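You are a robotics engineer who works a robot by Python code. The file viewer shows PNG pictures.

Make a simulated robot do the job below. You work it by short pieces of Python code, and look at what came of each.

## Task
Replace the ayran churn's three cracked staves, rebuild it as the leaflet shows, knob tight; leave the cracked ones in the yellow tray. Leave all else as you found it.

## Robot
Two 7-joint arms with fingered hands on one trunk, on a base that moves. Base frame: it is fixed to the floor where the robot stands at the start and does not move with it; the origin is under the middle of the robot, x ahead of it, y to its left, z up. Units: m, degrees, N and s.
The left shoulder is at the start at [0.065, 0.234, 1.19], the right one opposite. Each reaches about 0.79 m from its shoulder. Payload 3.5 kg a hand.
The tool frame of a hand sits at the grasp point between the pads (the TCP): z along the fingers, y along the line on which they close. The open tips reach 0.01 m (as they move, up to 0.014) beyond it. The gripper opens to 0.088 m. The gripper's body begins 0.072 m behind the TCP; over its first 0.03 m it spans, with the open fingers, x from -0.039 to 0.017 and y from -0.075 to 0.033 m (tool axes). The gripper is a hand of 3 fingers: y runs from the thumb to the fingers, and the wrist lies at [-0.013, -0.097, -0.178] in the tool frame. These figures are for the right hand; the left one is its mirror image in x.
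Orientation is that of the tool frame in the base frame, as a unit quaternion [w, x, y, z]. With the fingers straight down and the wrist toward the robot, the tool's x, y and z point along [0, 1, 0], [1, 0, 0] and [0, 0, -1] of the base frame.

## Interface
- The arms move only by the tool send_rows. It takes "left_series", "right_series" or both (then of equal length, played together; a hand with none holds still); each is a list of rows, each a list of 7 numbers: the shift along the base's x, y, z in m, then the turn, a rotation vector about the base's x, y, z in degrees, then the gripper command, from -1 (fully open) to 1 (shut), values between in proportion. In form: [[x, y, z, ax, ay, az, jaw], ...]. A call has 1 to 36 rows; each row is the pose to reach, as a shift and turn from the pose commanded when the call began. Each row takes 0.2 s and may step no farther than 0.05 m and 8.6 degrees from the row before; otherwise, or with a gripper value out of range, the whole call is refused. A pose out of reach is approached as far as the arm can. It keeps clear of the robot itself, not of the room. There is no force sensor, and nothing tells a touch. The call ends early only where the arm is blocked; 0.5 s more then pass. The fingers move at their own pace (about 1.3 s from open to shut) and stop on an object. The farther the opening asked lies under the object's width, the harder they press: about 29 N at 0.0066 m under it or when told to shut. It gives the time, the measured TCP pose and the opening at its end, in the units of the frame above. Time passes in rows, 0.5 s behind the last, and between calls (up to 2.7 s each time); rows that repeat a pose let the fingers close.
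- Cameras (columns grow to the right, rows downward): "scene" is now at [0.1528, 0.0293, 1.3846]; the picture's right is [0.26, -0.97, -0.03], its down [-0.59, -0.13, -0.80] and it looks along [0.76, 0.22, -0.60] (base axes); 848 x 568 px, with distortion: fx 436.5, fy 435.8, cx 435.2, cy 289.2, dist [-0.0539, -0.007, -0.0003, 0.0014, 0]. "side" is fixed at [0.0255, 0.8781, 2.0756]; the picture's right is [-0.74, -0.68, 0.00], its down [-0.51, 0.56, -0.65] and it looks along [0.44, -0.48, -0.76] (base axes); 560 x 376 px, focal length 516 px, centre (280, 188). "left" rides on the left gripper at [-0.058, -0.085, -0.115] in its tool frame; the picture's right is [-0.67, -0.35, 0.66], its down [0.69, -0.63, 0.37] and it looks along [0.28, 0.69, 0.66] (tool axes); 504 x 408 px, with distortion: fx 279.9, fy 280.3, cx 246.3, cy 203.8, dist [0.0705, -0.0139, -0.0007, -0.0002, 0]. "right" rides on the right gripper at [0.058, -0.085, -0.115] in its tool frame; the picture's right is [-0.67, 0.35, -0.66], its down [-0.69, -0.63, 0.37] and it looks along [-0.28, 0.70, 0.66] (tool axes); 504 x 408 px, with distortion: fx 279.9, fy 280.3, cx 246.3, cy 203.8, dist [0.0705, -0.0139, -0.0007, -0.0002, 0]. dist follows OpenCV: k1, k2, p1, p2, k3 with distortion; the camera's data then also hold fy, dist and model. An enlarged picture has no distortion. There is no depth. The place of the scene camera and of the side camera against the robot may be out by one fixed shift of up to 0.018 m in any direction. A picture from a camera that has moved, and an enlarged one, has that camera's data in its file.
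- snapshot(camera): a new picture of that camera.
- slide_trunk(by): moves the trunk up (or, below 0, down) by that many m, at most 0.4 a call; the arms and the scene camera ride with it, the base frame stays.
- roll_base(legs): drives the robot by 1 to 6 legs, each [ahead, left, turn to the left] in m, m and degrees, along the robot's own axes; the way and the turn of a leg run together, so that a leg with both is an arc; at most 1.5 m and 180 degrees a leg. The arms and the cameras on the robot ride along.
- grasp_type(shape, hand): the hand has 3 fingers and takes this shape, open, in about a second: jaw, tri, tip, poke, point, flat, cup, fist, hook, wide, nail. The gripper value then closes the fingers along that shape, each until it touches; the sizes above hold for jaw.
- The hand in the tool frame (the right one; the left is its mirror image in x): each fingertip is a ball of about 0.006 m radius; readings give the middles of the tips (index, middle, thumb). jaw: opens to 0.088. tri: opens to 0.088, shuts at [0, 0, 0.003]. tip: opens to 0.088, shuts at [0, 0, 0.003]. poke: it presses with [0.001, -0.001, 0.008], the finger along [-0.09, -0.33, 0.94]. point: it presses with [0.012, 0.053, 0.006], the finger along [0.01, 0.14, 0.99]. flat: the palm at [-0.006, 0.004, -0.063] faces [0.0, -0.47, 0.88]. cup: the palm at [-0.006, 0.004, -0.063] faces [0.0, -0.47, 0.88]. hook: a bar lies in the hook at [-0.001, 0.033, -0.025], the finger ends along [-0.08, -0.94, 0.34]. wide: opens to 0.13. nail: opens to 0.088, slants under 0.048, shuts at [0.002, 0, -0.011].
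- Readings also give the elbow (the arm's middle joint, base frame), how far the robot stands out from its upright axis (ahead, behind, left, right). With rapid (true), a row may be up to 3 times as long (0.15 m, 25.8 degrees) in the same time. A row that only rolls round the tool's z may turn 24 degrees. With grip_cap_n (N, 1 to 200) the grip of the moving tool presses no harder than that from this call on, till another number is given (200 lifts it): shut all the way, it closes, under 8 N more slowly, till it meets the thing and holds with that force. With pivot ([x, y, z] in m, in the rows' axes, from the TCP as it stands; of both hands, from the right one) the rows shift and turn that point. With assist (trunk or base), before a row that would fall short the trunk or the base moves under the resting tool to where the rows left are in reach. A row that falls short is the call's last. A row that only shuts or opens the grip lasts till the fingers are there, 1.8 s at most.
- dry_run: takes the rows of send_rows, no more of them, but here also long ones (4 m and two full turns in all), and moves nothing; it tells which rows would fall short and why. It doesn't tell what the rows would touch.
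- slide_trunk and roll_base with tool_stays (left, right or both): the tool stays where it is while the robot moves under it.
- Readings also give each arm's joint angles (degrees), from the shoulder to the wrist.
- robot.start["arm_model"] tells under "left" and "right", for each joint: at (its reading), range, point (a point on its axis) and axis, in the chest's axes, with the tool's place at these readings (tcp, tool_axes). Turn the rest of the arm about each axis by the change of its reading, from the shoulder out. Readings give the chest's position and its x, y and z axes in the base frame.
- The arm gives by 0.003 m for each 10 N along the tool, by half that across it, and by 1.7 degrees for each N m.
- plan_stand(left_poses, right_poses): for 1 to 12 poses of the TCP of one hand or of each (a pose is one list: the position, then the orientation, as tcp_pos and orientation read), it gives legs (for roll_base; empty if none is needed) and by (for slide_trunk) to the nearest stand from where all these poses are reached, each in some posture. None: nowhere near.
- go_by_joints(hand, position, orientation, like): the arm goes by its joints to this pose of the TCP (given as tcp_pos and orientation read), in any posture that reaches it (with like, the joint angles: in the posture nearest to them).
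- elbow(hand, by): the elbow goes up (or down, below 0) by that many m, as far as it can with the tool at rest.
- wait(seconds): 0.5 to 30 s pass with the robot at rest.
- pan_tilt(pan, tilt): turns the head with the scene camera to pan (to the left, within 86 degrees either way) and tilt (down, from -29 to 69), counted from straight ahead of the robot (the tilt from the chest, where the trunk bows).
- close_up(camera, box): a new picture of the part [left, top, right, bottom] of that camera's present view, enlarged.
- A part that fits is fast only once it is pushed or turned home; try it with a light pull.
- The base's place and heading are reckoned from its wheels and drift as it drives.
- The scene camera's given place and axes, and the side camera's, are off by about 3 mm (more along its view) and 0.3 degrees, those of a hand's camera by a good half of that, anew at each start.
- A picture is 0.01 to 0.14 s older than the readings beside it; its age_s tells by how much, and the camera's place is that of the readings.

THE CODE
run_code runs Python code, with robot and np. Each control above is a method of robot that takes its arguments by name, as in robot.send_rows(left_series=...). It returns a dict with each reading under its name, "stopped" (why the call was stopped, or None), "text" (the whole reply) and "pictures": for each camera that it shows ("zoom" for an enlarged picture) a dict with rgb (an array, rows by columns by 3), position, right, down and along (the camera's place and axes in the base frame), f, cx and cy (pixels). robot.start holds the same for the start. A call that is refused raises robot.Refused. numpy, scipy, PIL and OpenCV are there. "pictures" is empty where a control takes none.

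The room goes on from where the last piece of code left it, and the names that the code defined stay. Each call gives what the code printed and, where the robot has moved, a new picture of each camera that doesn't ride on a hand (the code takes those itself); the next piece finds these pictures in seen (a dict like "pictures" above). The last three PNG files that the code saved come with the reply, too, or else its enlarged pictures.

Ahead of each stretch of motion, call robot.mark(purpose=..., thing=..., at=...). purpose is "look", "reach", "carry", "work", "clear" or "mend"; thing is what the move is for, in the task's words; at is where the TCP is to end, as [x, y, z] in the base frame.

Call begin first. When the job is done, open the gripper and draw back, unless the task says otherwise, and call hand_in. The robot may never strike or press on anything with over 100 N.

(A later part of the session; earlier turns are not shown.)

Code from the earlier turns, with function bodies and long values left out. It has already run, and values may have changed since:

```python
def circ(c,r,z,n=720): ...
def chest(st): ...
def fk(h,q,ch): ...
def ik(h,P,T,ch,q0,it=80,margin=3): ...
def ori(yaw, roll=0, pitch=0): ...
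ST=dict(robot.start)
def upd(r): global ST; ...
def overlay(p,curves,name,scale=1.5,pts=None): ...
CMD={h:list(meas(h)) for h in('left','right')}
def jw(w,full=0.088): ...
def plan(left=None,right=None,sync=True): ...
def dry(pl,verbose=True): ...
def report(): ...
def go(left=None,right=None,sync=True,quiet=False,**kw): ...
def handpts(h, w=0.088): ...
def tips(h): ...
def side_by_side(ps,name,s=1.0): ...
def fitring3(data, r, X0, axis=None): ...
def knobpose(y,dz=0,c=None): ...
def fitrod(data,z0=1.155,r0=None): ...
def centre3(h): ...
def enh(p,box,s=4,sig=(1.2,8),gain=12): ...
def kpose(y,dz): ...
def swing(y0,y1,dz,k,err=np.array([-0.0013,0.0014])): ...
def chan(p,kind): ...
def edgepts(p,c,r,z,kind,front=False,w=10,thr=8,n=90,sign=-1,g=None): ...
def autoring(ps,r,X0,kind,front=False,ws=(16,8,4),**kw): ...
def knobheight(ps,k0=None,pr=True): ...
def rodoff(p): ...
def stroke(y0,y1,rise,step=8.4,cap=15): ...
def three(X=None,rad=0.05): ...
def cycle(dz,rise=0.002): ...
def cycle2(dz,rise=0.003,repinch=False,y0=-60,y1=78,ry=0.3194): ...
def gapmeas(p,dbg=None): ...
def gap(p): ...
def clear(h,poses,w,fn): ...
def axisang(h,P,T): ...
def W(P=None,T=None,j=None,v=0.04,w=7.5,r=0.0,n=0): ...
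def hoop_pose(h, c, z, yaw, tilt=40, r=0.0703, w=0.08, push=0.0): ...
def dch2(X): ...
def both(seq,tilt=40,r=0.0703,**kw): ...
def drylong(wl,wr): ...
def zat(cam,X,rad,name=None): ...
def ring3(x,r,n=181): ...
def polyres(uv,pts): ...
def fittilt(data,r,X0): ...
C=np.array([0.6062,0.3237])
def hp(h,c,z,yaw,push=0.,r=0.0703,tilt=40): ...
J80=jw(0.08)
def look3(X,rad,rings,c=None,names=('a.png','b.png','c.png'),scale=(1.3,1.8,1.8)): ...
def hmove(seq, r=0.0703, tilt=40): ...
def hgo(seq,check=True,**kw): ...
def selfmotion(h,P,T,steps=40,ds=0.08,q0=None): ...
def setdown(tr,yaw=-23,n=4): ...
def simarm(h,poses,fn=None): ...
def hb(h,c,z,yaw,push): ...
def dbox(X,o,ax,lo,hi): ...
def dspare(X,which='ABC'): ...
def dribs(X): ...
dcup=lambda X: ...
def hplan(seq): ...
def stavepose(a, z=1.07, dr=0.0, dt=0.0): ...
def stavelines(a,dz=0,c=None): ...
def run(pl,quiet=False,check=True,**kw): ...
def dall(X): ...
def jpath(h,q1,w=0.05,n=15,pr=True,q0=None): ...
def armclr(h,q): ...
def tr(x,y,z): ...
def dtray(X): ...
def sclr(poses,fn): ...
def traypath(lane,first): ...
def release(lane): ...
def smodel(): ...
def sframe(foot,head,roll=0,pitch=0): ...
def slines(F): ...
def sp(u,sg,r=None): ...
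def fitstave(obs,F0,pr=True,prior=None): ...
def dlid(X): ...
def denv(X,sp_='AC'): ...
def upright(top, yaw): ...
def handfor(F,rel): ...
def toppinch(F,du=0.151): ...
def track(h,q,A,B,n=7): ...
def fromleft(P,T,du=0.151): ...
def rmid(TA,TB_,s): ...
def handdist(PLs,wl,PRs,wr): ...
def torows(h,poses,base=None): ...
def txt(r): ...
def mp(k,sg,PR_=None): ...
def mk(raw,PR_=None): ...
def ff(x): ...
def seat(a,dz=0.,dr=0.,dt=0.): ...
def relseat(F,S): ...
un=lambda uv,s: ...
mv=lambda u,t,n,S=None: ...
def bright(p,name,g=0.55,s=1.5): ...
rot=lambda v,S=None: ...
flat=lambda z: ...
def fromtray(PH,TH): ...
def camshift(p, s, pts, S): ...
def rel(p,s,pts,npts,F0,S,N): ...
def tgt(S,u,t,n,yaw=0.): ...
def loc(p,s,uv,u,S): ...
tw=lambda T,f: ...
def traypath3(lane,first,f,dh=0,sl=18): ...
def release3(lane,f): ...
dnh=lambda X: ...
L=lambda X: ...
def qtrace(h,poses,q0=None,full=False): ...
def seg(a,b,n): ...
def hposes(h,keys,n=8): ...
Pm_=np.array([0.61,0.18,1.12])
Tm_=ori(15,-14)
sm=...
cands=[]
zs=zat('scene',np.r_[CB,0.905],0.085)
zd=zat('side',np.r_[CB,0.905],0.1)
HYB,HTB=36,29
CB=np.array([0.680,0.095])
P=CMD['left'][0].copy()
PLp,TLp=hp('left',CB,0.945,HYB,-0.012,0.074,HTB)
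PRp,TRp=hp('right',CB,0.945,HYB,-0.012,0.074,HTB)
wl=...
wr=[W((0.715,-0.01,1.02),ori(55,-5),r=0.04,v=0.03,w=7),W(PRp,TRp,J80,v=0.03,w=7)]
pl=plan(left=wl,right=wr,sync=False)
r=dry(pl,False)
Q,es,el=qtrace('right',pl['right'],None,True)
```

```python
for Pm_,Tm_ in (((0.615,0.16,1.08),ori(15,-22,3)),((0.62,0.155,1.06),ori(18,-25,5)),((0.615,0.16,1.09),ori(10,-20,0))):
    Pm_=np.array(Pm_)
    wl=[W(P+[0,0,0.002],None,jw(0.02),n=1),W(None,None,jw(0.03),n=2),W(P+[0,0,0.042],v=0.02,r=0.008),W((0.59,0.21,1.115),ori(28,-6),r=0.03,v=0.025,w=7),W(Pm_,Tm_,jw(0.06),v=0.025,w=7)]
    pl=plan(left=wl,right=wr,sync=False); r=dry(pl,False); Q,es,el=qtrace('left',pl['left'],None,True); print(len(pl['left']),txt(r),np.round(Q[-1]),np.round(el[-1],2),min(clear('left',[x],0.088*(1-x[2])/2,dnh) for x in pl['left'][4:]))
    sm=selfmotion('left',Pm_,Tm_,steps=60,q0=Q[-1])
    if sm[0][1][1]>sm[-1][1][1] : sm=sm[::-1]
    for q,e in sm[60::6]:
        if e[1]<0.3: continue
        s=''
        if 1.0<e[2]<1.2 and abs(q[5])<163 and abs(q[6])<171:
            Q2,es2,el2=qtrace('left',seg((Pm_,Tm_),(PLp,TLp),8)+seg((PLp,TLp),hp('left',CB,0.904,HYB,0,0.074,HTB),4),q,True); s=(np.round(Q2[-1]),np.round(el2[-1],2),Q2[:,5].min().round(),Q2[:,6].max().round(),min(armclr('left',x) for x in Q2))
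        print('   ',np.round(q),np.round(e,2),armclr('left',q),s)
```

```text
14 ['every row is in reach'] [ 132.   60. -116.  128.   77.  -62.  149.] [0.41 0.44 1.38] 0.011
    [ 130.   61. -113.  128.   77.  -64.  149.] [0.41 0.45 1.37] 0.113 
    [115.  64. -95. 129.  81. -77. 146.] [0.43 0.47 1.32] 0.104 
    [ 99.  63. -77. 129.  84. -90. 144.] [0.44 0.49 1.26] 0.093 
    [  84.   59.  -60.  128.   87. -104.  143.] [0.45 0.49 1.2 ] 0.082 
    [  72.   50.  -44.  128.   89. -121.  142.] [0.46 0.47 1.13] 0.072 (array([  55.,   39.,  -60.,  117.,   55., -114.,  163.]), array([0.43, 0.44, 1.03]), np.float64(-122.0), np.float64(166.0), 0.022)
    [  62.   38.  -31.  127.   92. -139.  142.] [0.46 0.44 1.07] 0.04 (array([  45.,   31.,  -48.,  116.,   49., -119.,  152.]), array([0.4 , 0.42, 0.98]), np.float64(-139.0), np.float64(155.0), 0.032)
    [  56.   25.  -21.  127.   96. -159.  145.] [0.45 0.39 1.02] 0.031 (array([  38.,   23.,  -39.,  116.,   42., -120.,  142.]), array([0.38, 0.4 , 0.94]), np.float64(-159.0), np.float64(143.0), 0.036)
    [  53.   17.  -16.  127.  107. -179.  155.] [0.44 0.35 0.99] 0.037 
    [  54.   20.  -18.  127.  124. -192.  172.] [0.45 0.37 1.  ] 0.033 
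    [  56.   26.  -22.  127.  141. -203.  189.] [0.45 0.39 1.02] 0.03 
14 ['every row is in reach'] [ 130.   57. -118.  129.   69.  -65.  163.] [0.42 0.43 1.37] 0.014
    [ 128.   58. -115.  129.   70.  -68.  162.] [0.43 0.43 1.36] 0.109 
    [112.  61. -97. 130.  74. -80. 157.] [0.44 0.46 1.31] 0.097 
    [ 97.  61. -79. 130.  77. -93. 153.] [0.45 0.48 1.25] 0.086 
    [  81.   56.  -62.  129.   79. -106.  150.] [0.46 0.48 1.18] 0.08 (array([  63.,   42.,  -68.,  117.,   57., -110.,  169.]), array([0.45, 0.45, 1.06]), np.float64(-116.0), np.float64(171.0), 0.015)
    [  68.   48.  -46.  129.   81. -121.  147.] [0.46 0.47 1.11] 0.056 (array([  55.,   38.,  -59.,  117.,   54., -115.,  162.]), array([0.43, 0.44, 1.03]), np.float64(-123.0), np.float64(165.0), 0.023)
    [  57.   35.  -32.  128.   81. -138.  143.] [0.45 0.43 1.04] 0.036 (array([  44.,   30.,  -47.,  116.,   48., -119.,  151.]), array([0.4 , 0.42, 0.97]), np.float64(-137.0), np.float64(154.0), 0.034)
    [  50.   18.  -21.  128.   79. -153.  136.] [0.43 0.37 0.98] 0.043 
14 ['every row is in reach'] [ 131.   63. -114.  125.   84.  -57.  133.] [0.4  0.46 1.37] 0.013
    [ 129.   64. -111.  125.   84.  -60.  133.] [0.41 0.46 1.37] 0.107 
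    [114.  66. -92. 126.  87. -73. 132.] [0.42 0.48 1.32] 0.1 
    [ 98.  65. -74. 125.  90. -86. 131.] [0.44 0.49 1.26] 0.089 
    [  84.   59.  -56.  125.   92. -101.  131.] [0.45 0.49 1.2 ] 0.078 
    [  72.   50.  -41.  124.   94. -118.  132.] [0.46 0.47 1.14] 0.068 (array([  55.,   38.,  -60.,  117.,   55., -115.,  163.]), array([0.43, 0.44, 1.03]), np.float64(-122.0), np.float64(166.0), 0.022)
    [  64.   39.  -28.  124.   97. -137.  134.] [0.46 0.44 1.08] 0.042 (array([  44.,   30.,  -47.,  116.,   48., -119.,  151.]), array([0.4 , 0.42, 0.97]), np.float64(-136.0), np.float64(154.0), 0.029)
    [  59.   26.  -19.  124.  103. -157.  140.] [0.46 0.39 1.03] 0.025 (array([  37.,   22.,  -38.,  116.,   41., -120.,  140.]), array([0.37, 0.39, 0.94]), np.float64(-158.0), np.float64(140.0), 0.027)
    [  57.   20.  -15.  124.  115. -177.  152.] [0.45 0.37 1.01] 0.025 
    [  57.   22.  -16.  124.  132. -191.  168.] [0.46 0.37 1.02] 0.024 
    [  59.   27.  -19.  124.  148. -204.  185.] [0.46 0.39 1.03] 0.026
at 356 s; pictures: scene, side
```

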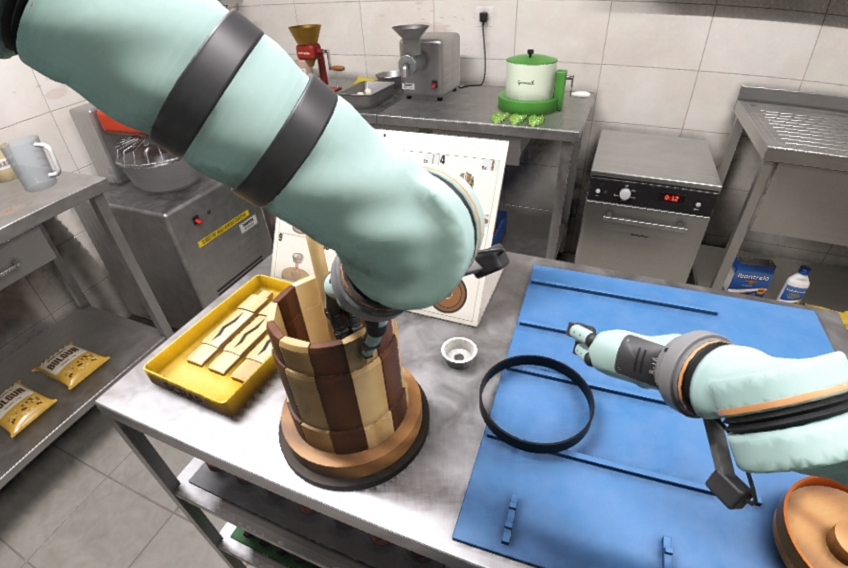

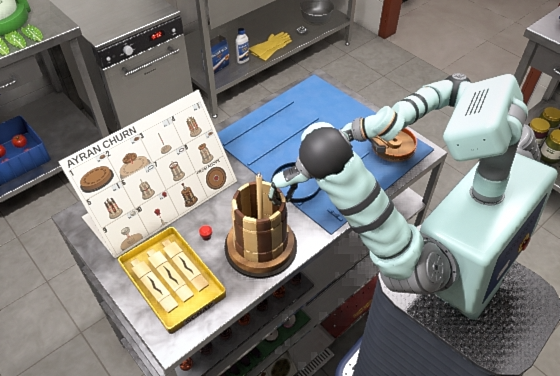

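```python
Pm_,Tm_=np.array((0.615,0.16,1.08)),ori(15,-22,3)
wl=[W(P+[0,0,0.002],None,jw(0.02),n=1),W(None,None,jw(0.03),n=2),W(P+[0,0,0.042],v=0.02,r=0.008),W((0.588,0.205,1.118),ori(28,-6),r=0.03,v=0.025,w=7),W(Pm_,Tm_,jw(0.055),v=0.025,w=7)]
robot.mark(purpose='reach',thing='black hoop',at=[float(v) for v in PLp])
go(left=wl,right=wr,sync=False)
r=upd(robot.elbow(hand='left',by=float(1.13-ST['left_elbow'][2]))); print(r['stopped']); report()
pl=plan(left=[W(PLp,TLp,J80,v=0.02,w=4)]); r=dry(pl,False); Q,es,el=qtrace('left',pl['left'],None,True); print(len(Q),txt(r),np.round(Q[-1]),np.round(el[-1],2),[armclr('left',q) for q in Q],clear('left',pl['left'],0.08,dnh))
zs=zat('scene',np.r_[C,1.02],0.13,'b.png')
```

```text
left P [0.6156 0.1607 1.0791] err mm [ 0.6  0.7 -0.9] deg [0.1 0.1 0.2] w 0.0558 q [131.4, 60.2, -114.9, 128.3, 77.3, -63.3, 149.5] elb [0.4112, 0.4426, 1.3742]
right P [0.7278 0.0292 0.9482] err mm [ 0.1 -0.3  2.2] deg [-0.2  0.1  0.1] w 0.08 q [69.0, 40.5, -53.8, 73.9, 109.0, -61.9, 29.5] elb [0.4687, -0.2755, 1.0976]
None
left P [0.6152 0.1604 1.0775] err mm [ 0.2  0.4 -2.5] deg [0.  0.3 0.2] w 0.0562 q [72.0, 49.7, -44.1, 127.7, 89.8, -121.6, 143.2] elb [0.4603, 0.4716, 1.1337]
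right P [0.7267 0.0288 0.9474] err mm [-1.  -0.7  1.4] deg [-0.4  0.1  0. ] w 0.08 q [69.0, 40.7, -53.8, 74.1, 108.8, -61.8, 29.6] elb [0.4695, -0.2756, 1.0957]
7 ['every row is in reach'] [  58.   41.  -56.  122.   64. -122.  166.] [0.44 0.45 1.04] [0.06, 0.049, 0.039, 0.031, 0.026, 0.024, 0.025] 0.022
at 361 s; pictures: scene, side, b.png
```

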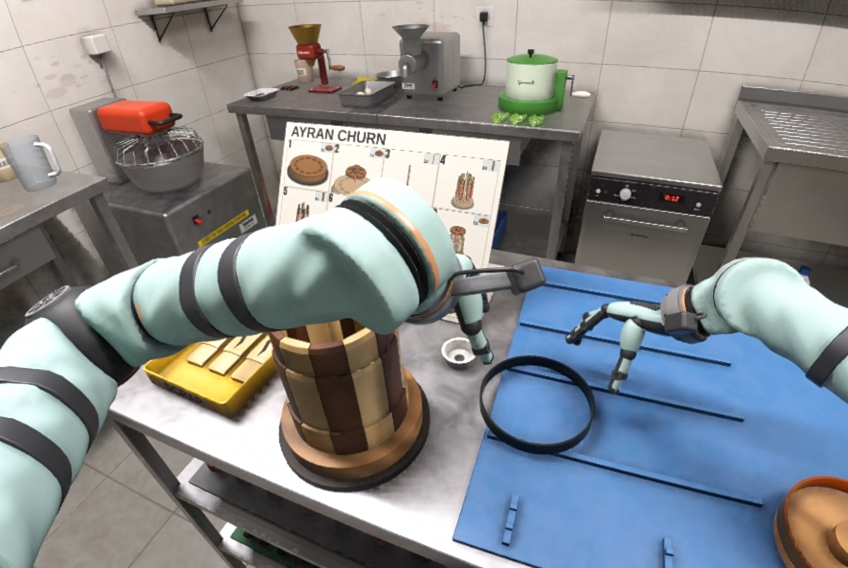

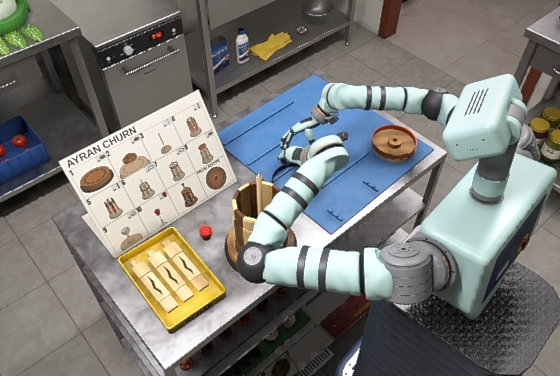

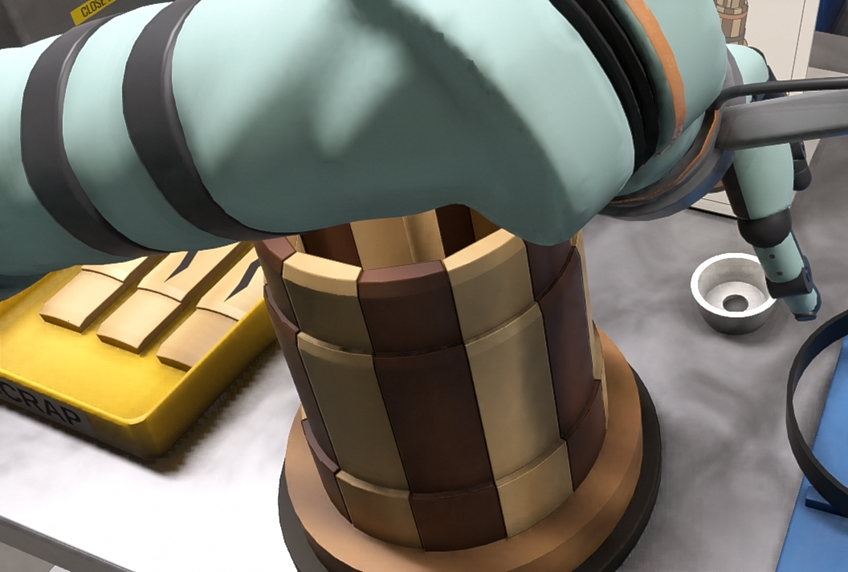

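```python
run(pl); print(armclr('left',ST['left_joint angles']))
Xh=np.r_[CB,0.908]; ps=[zat('scene',Xh,0.09),zat('right',Xh,0.09),zat('left',Xh,0.09)]
for p,nm,s_ in zip(ps,('a.png','b.png','c.png'),(1.3,2,2)): overlay(p,[circ(CB,0.074,0.9124,400)],nm,s_,np.r_[tips('left'),tips('right')])
```

```text
left P [0.6332 0.161  0.9435] err mm [ 0.7  0.4 -2.5] deg [0.1 0.2 0.1] w 0.0796 q [54.9, 38.7, -53.0, 121.9, 63.4, -124.9, 164.5] elb [0.4325, 0.4476, 1.0307]
right P [0.7269 0.0287 0.9476] err mm [-0.8 -0.8  1.6] deg [-0.4  0.1  0.1] w 0.08 q [69.1, 40.6, -53.8, 74.1, 108.8, -61.9, 29.5] elb [0.4695, -0.2756, 1.0957]
0.028
at 363 s; pictures: scene, side, a.png, b.png, c.png
```

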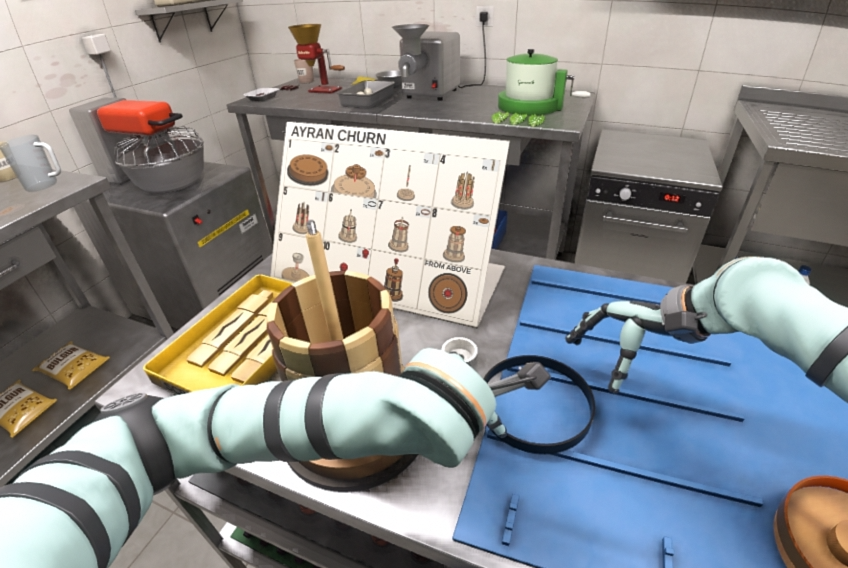

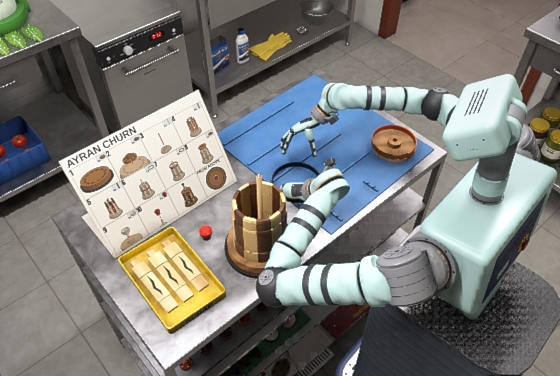

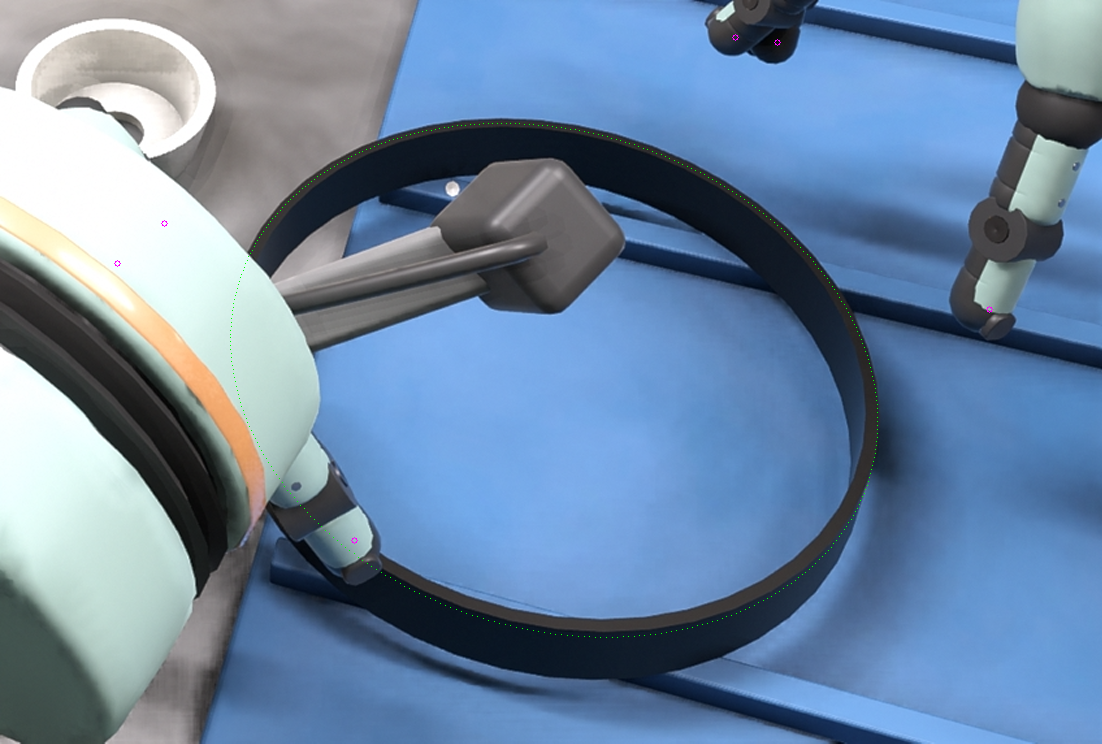

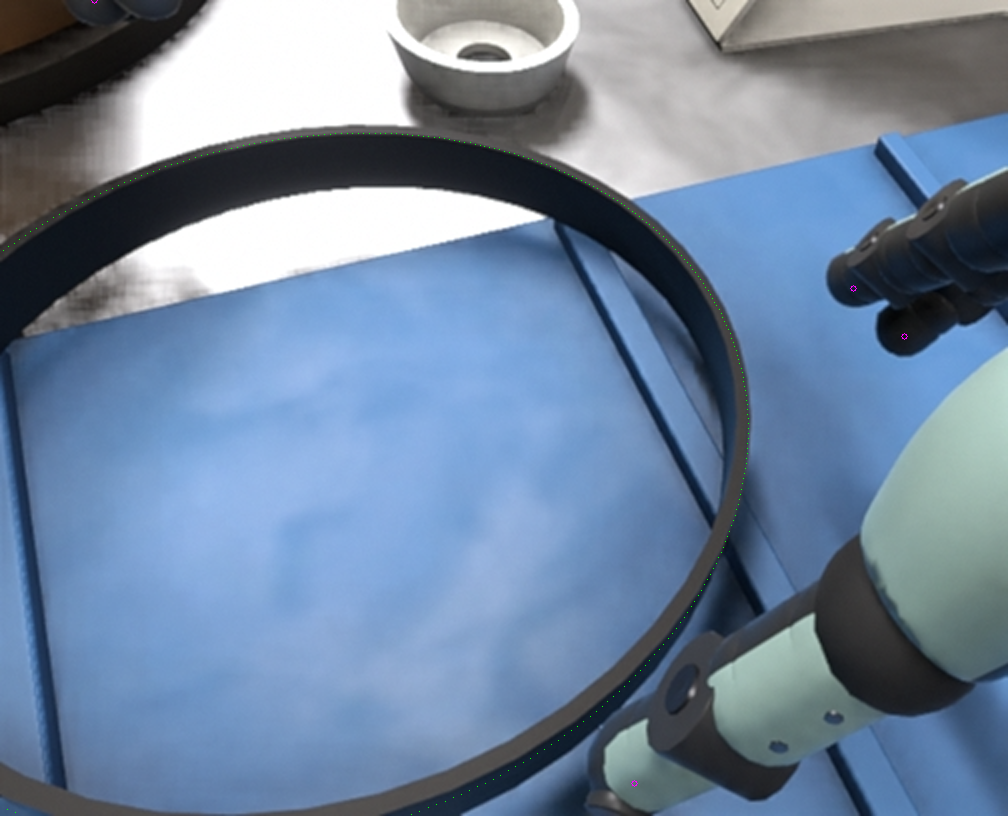

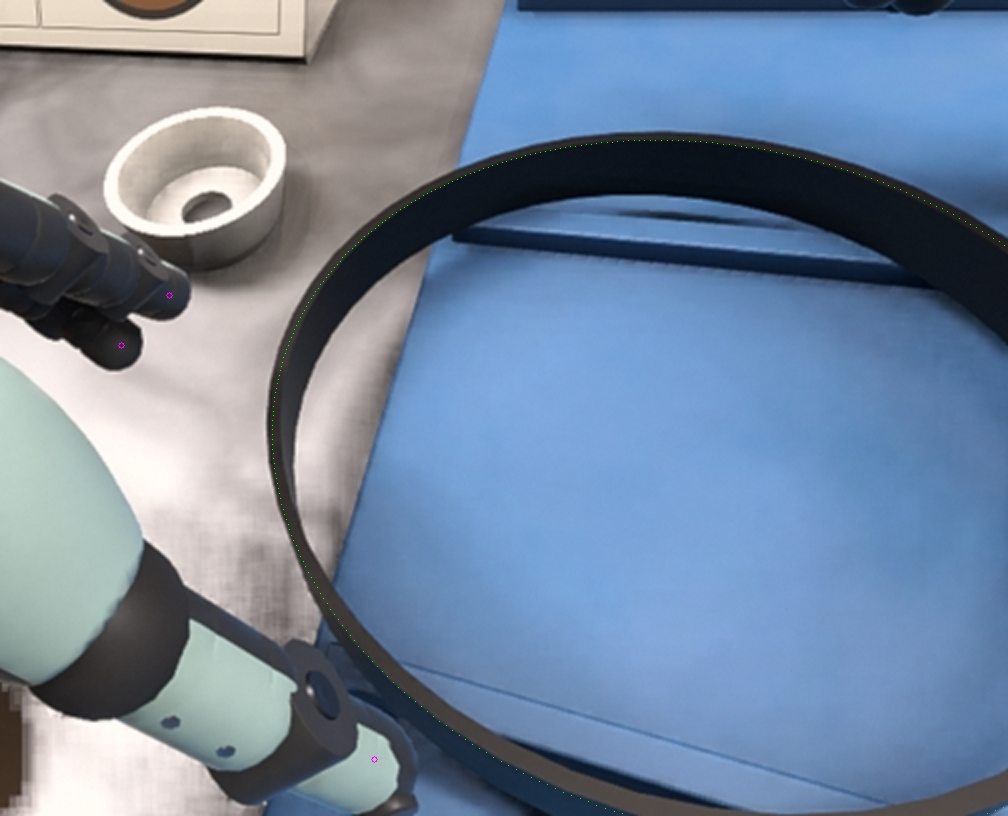

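```python
CMD['left'][0]+=np.array([0.0005,0.0005,-0.0018]); CMD['right'][0]+=np.array([-0.0005,-0.0006,0.0012])
CB=np.array([0.6803,0.0962]); HS=dict(c=CB.copy(),z=0.945,yaw=HYB,push=-0.012,r=0.074,tilt=HTB,rv=np.zeros(3))
robot.mark(purpose='reach',thing='black hoop',at=[float(v) for v in hp('left',CB,0.904,HYB,0,0.074,HTB)[0]])
hgo([dict(z=0.9038,push=-0.007,v=0.012),dict(push=0.0,n=2),dict(push=0.0075,n=3)],grip_cap_n=200)
print(tips('left'),tips('right'),armclr('left',ST['left_joint angles']))
ps=[zat('right',Xh,0.09),zat('left',Xh,0.09)]
for p,nm in zip(ps,('b.png','c.png')): overlay(p,[circ(CB,0.074,0.9135,400)],nm,2,np.r_[tips('left'),tips('right')])
```

```text
left P [0.6432 0.1478 0.905 ] err mm [-1.   1.8  0.2] deg [0.2 0.2 0.1] w 0.0802 q [46.0, 29.8, -48.4, 115.1, 49.2, -119.8, 152.8] elb [0.4049, 0.4216, 0.9788]
right P [0.7168 0.0455 0.9044] err mm [ 0.3 -1.  -0.4] deg [-0.4  0.1  0. ] w 0.08 q [65.6, 37.5, -55.4, 73.5, 103.8, -57.1, 28.2] elb [0.4617, -0.2646, 1.0735]
squeeze mm 3.1 0.0802 0.08
[[0.6827 0.1734 0.9034]
 [0.6735 0.1815 0.8972]
 [0.6052 0.1193 0.9024]] [[0.7537 0.0752 0.9028]
 [0.7588 0.0649 0.8966]
 [0.6773 0.0179 0.9024]] 0.036
at 365 s; pictures: scene, side, b.png, c.png
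```

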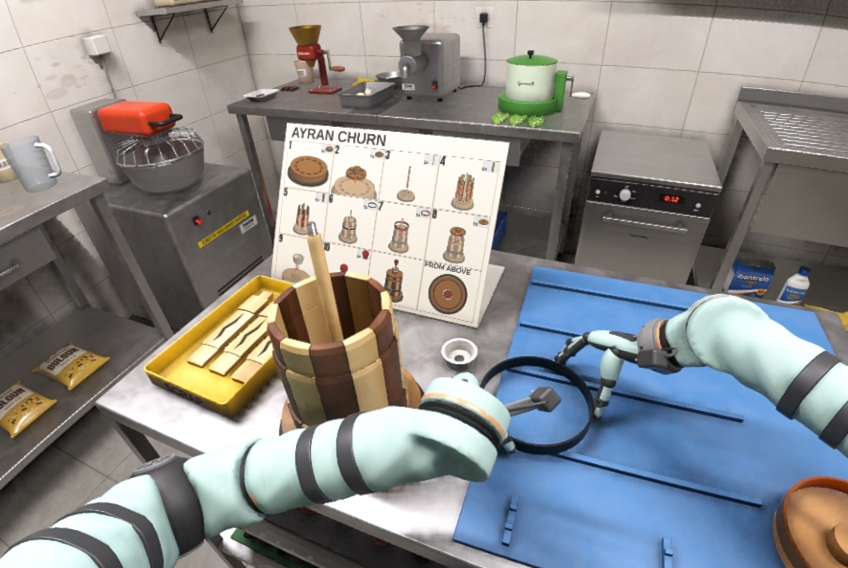

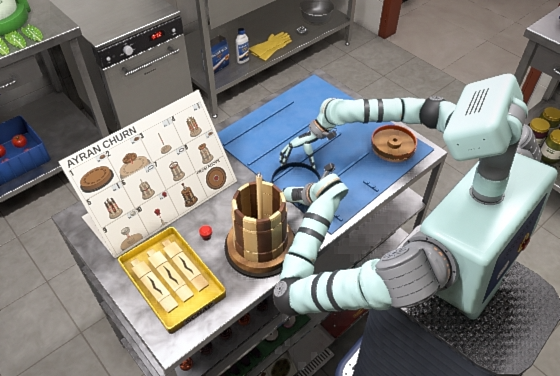

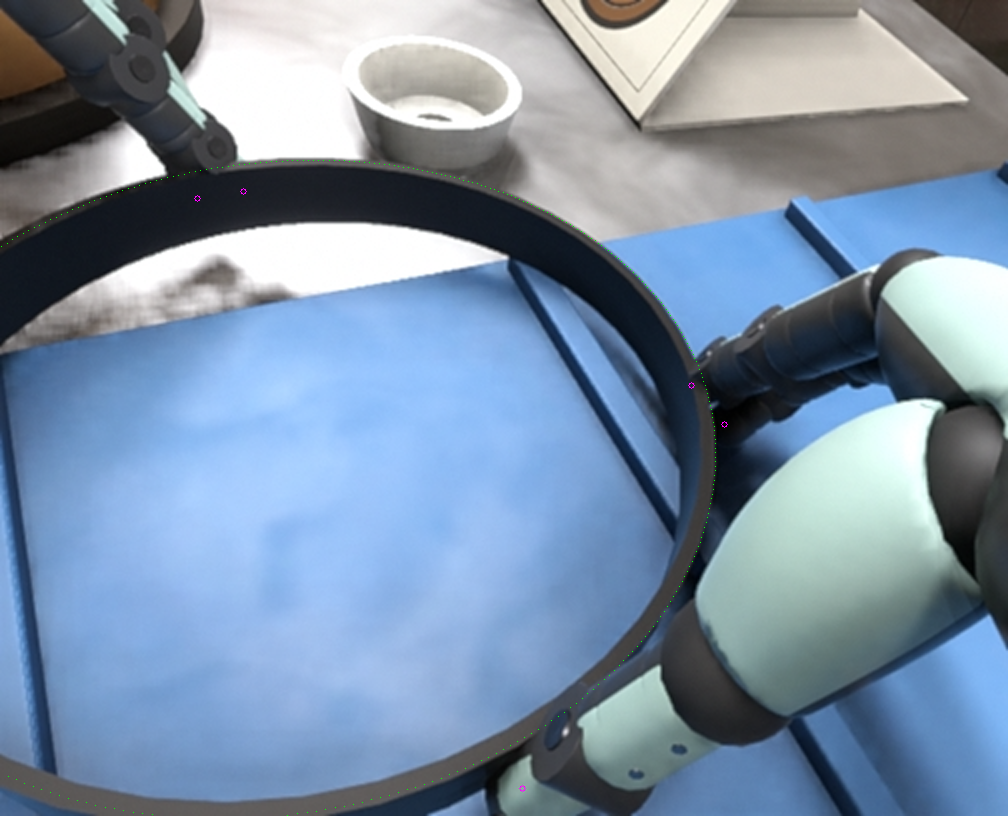

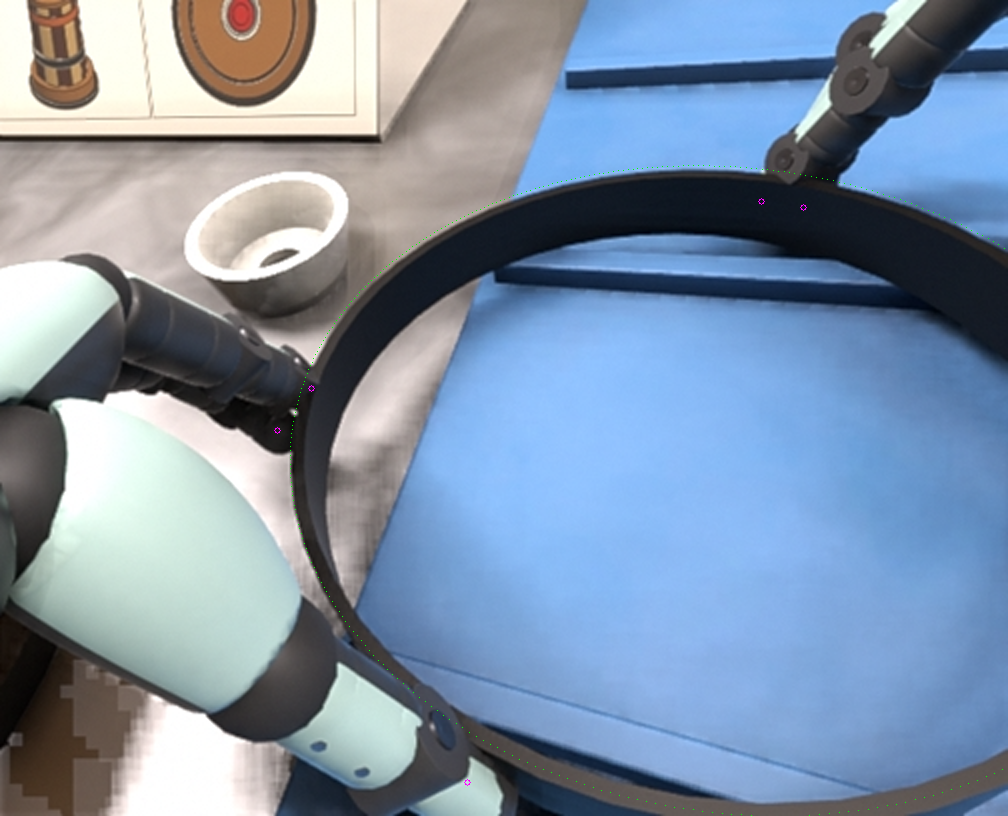

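```python
def hcheck(seq):
    pl,s=hplan(seq); r=dry(pl,False); print(len(pl['left']),txt(r))
    for h in('left','right'):
        Q,es,el=qtrace(h,pl[h],None,True); print(h,'end',np.round(Q[-1]),np.round(el[-1],2),'j6',Q[:,5].min().round(),Q[:,5].max().round(),'j7',Q[:,6].max().round(),'j4',Q[:,3].max().round(),'j2',Q[:,1].min().round(),'err',round(es.max(),4),'arm',min(armclr(h,q) for q in Q),'hand',clear(h,pl[h],0.08,dnh))
    return pl
seq=[dict(z=0.93,v=0.009,k=0.005),dict(c=np.array([0.688,0.085]),z=1.06,yaw=14,v=0.02,k=0.03),dict(c=np.array([0.672,0.14]),z=1.205,yaw=10,v=0.025,k=0.03),dict(c=C.copy(),z=1.218,v=0.025)]
pl=hcheck(seq); Q,es,el=qtrace('left',pl['left'],None,True); print(np.round(Q[:,5]),np.round(el[:,2],2))
pl=hcheck(seq+[dict(z=0.969,v=0.03)])
```

```text
25 ['every row is in reach']
left end [  50.   71.    9.  114.  125. -123.  106.] [0.35 0.58 1.15] j6 -124.0 -115.0 j7 153.0 j4 118.0 j2 29.0 err 0.0001 arm 0.008 hand 0.032
right end [116.  24. -65.  81. 100. -83. 115.] [ 0.49 -0.12  1.3 ] j6 -83.0 -57.0 j7 115.0 j4 98.0 j2 24.0 err 0.0001 arm 0.099 hand 0.067
[-120. -122. -124. -123. -122. -121. -119. -118. -117. -115. -116. -118. -119. -121. -122. -123. -124. -124. -123. -123. -123. -122. -122. -122. -123.] [0.98 0.98 0.98 0.99 1.   1.01 1.03 1.04 1.05 1.06 1.07 1.08 1.1  1.12 1.13 1.15 1.16 1.16 1.16 1.16 1.16 1.15 1.15 1.15 1.15]
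33 ['every row is in reach']
left end [  16.   31.   19.  124.   84. -113.   74.] [0.27 0.48 0.93] j6 -124.0 -113.0 j7 153.0 j4 126.0 j2 29.0 err 0.0001 arm 0.008 hand -0.003
right end [ 91.  18. -80.  90.  64. -67. 126.] [ 0.51 -0.13  1.16] j6 -83.0 -57.0 j7 126.0 j4 98.0 j2 18.0 err 0.0001 arm 0.078 hand -0.003
at 365 s; pictures: scene, side
```

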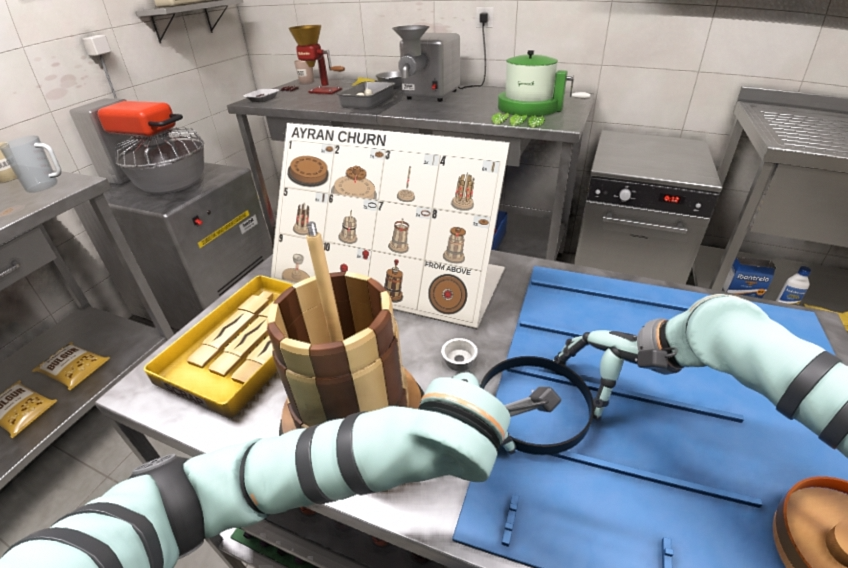

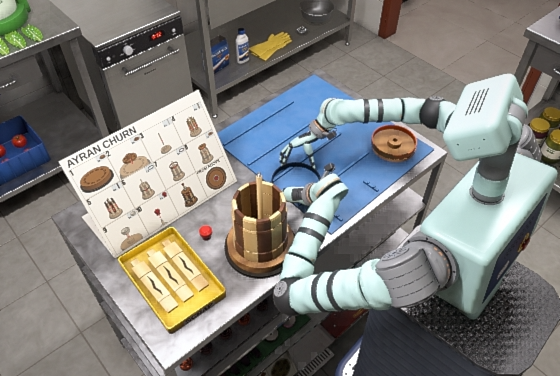

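```python
import inspect
dall=dnh
for seq in [
 [dict(z=0.93,v=0.009,k=0.005),dict(c=[0.68,0.09],z=1.08,yaw=28,v=0.02,k=0.03),dict(c=[0.668,0.14],z=1.205,yaw=18,v=0.025,k=0.03),dict(c=C,z=1.218,yaw=10,v=0.025)],
 [dict(z=0.93,v=0.009,k=0.005),dict(c=[0.68,0.09],z=1.08,yaw=20,v=0.02,k=0.03),dict(c=[0.668,0.14],z=1.205,yaw=14,v=0.025,k=0.03),dict(c=C,z=1.218,yaw=10,v=0.025)],
 [dict(z=0.93,v=0.009,k=0.005),dict(c=[0.68,0.096],z=1.12,yaw=36,v=0.02,k=0.03),dict(c=[0.668,0.14],z=1.21,yaw=24,v=0.025,k=0.03),dict(c=C,z=1.218,yaw=10,v=0.025)]]:
    pl=hcheck(seq)
    Q,es,el=qtrace('left',pl['left'],None,True)
    print([armclr('left',q) for q in Q])
```

```text
24 ['every row is in reach']
left end [  54.   58.   16.  114.  134. -150.  121.] [0.39 0.54 1.11] j6 -150.0 -120.0 j7 157.0 j4 120.0 j2 28.0 err 0.0001 arm 0.017 hand 0.036
right end [118.  25. -68.  81. 102. -80. 115.] [ 0.48 -0.12  1.31] j6 -80.0 -57.0 j7 115.0 j4 90.0 j2 25.0 err 0.0001 arm 0.097 hand 0.067
[0.034, 0.033, 0.032, 0.029, 0.028, 0.026, 0.023, 0.02, 0.018, 0.017, 0.019, 0.027, 0.036, 0.048, 0.06, 0.07, 0.082, 0.095, 0.11, 0.125, 0.141, 0.154, 0.168, 0.182]
24 ['every row is in reach']
left end [  52.   64.   13.  114.  128. -135.  112.] [0.37 0.56 1.13] j6 -135.0 -120.0 j7 153.0 j4 119.0 j2 29.0 err 0.0001 arm 0.015 hand 0.035
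right end [117.  25. -66.  81. 101. -82. 115.] [ 0.49 -0.12  1.31] j6 -82.0 -57.0 j7 115.0 j4 95.0 j2 25.0 err 0.0001 arm 0.097 hand 0.067
[0.034, 0.033, 0.032, 0.027, 0.025, 0.02, 0.017, 0.015, 0.016, 0.019, 0.026, 0.036, 0.05, 0.055, 0.065, 0.077, 0.09, 0.105, 0.119, 0.135, 0.15, 0.167, 0.184, 0.201]
25 ["left hand would fall short: row 11, 12, 13, 14, 15, 16, 17, 18, 19, 20, 21, 22, 23, 24, 25 (row 11: the arm would meet the robot's body; short by 0.004 m and 0.0 degrees; another posture of the arm reaches the last pose; with assist the robot looks for a place from which the rows are in reach)"]
left end [  52.   63.   14.  114.  129. -138.  114.] [0.38 0.56 1.12] j6 -163.0 -120.0 j7 171.0 j4 120.0 j2 22.0 err 0.0233 arm 0.014 hand 0.037
right end [119.  25. -70.  81. 102. -78. 114.] [ 0.48 -0.12  1.32] j6 -78.0 -57.0 j7 114.0 j4 87.0 j2 25.0 err 0.0001 arm 0.097 hand 0.067
[0.034, 0.033, 0.032, 0.031, 0.031, 0.03, 0.03, 0.028, 0.026, 0.022, 0.017, 0.014, 0.015, 0.067, 0.075, 0.084, 0.093, 0.105, 0.116, 0.128, 0.141, 0.154, 0.168, 0.183, 0.2]
at 365 s; pictures: scene, side
```

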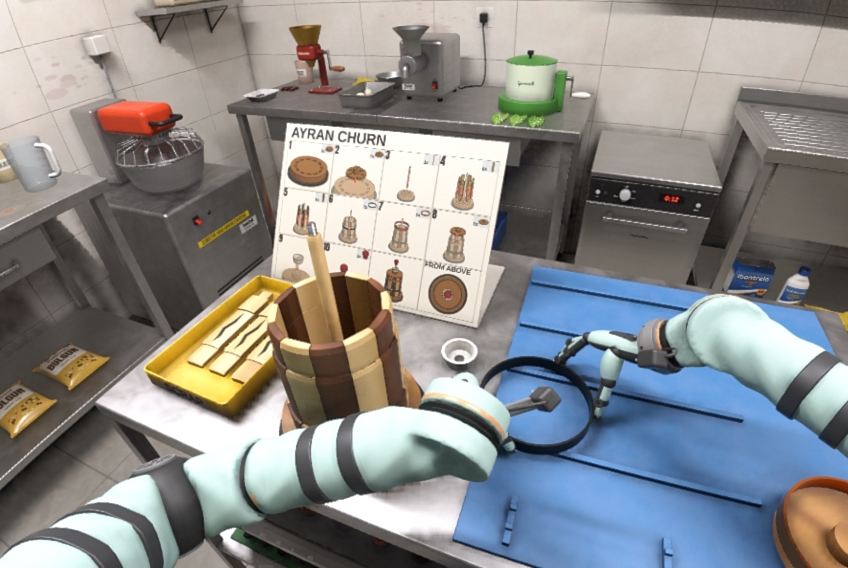

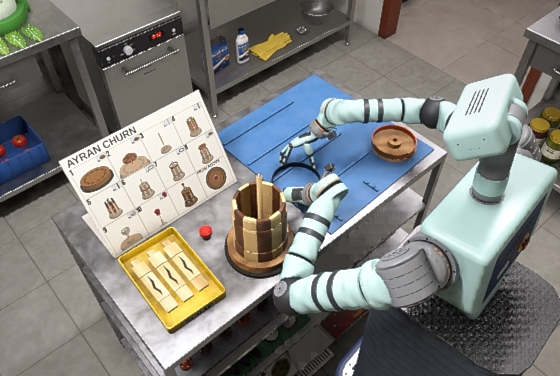

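```python
ps=look3(np.r_[HS['c'],0.905],0.13,[(0.074,0.9135)],c=HS['c'])
```

```text
at 365 s; pictures: a.png, b.png, c.png
```

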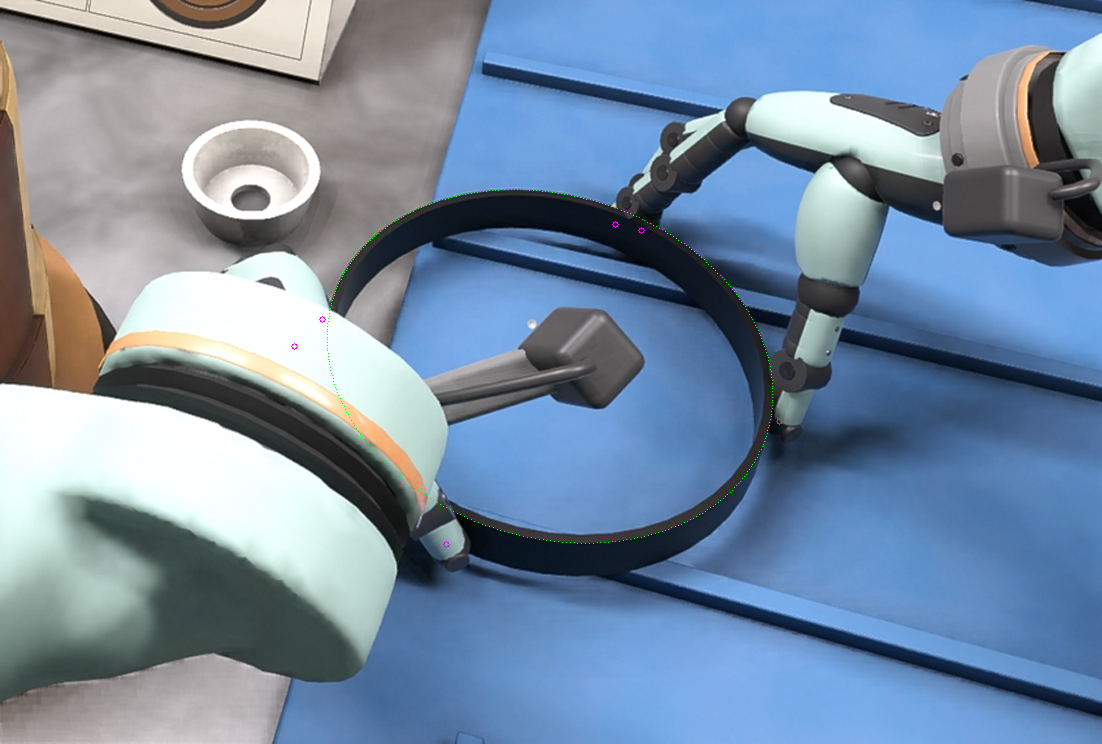

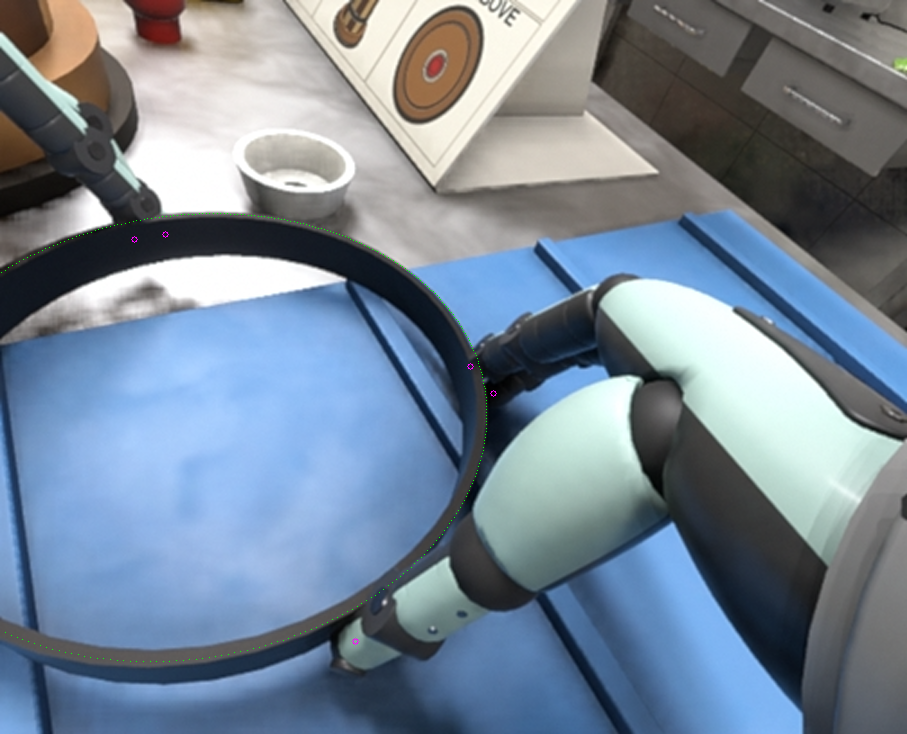

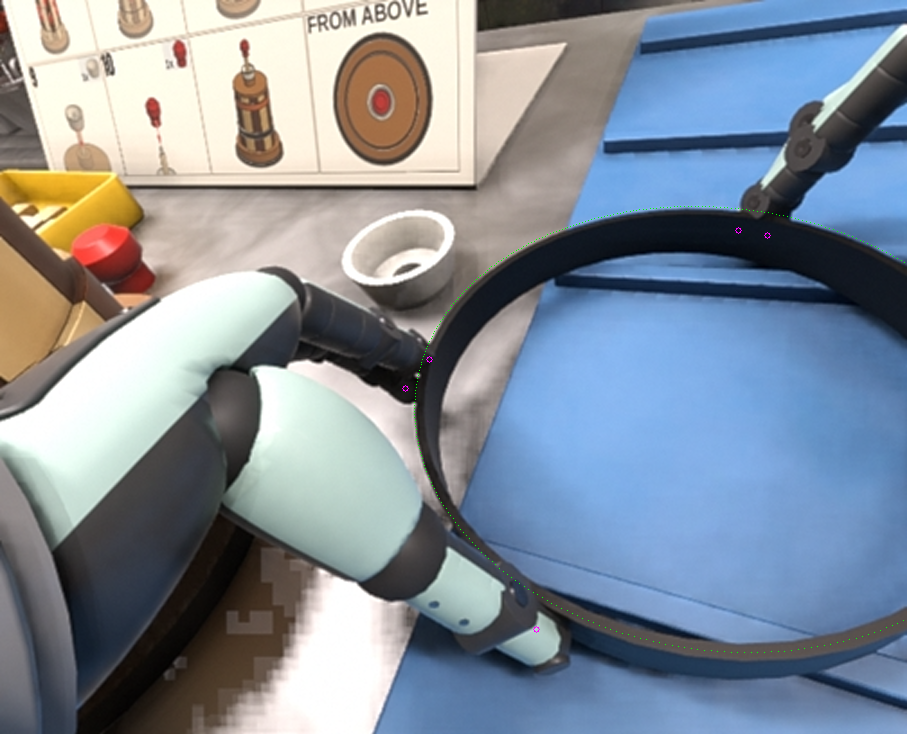

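```python
for tl in (29,33,36,40,44):
    for h in('left',):
        s=handpts(h,0.08); best=np.full(len(s),9.)
        for z in np.arange(1.218,0.96,-0.005):
            P,T=hp(h,C,z,10,0.0,0.074,tl); best=np.minimum(best,dnh(s[:,:3]@T.T+P)-s[:,3])
        print(tl,np.round(best*1000).astype(int))
    P,T=hp('left',np.zeros(2),0,0,0,0.074,tl); print('  cam',np.round(P+T@[-.058,-.085,-.115],3),'wrist',np.round(P+T@[.0127,-.097,-.178],3))
```

```text
29 [ 1 10  0 11 24 16 33 11 20 22 31 48 77 21]
  cam [-0.083  0.07   0.131] wrist [-0.099  0.161  0.152]
33 [ 1  9  0 12 25 19 35 12 23 27 36 54 84 27]
  cam [-0.083  0.079  0.13 ] wrist [-0.099  0.172  0.145]
36 [ 1  9  0 13 26 21 37 13 25 30 39 58 90 32]
  cam [-0.083  0.086  0.13 ] wrist [-0.099  0.179  0.139]
40 [ 1  8  0 15 26 24 39 14 28 34 44 63 97 38]
  cam [-0.083  0.094  0.128] wrist [-0.099  0.188  0.131]
44 [  1   8   0  16  25  26  41  15  31  38  48  69 105  45]
  cam [-0.083  0.103  0.126] wrist [-0.099  0.197  0.122]
at 365 s; pictures: none, as the robot has not moved
```

```python
robot.mark(purpose='carry',thing='black hoop',at=[float(v) for v in hp('right',C,0.969,10,0.0075,0.074,29)[0]])
hgo([dict(z=0.93,v=0.009,k=0.005),dict(c=[0.68,0.095],z=0.96,yaw=35,v=0.015)])
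ps=look3(np.r_[HS['c'],0.96],0.13,[(0.074,HS['z']+0.0097),(0.074,HS['z']-0.0083)],c=HS['c'])
```

```text
left P [0.6443 0.1477 0.9618] err mm [-0.5  2.3  0.8] deg [0.2 0.4 0. ] w 0.0778 q [49.5, 28.3, -41.4, 118.8, 61.1, -132.0, 154.6] elb [0.4224, 0.4097, 0.9936]
right P [0.716  0.0418 0.9599] err mm [ 0.7 -2.9 -1.1] deg [-0.3 -0.1  0. ] w 0.078 q [70.0, 41.6, -54.9, 79.0, 105.5, -60.8, 36.2] elb [0.4693, -0.2748, 1.103]
squeeze mm 4.9 0.0778 0.078
at 366 s; pictures: scene, side, a.png, b.png, c.png
```

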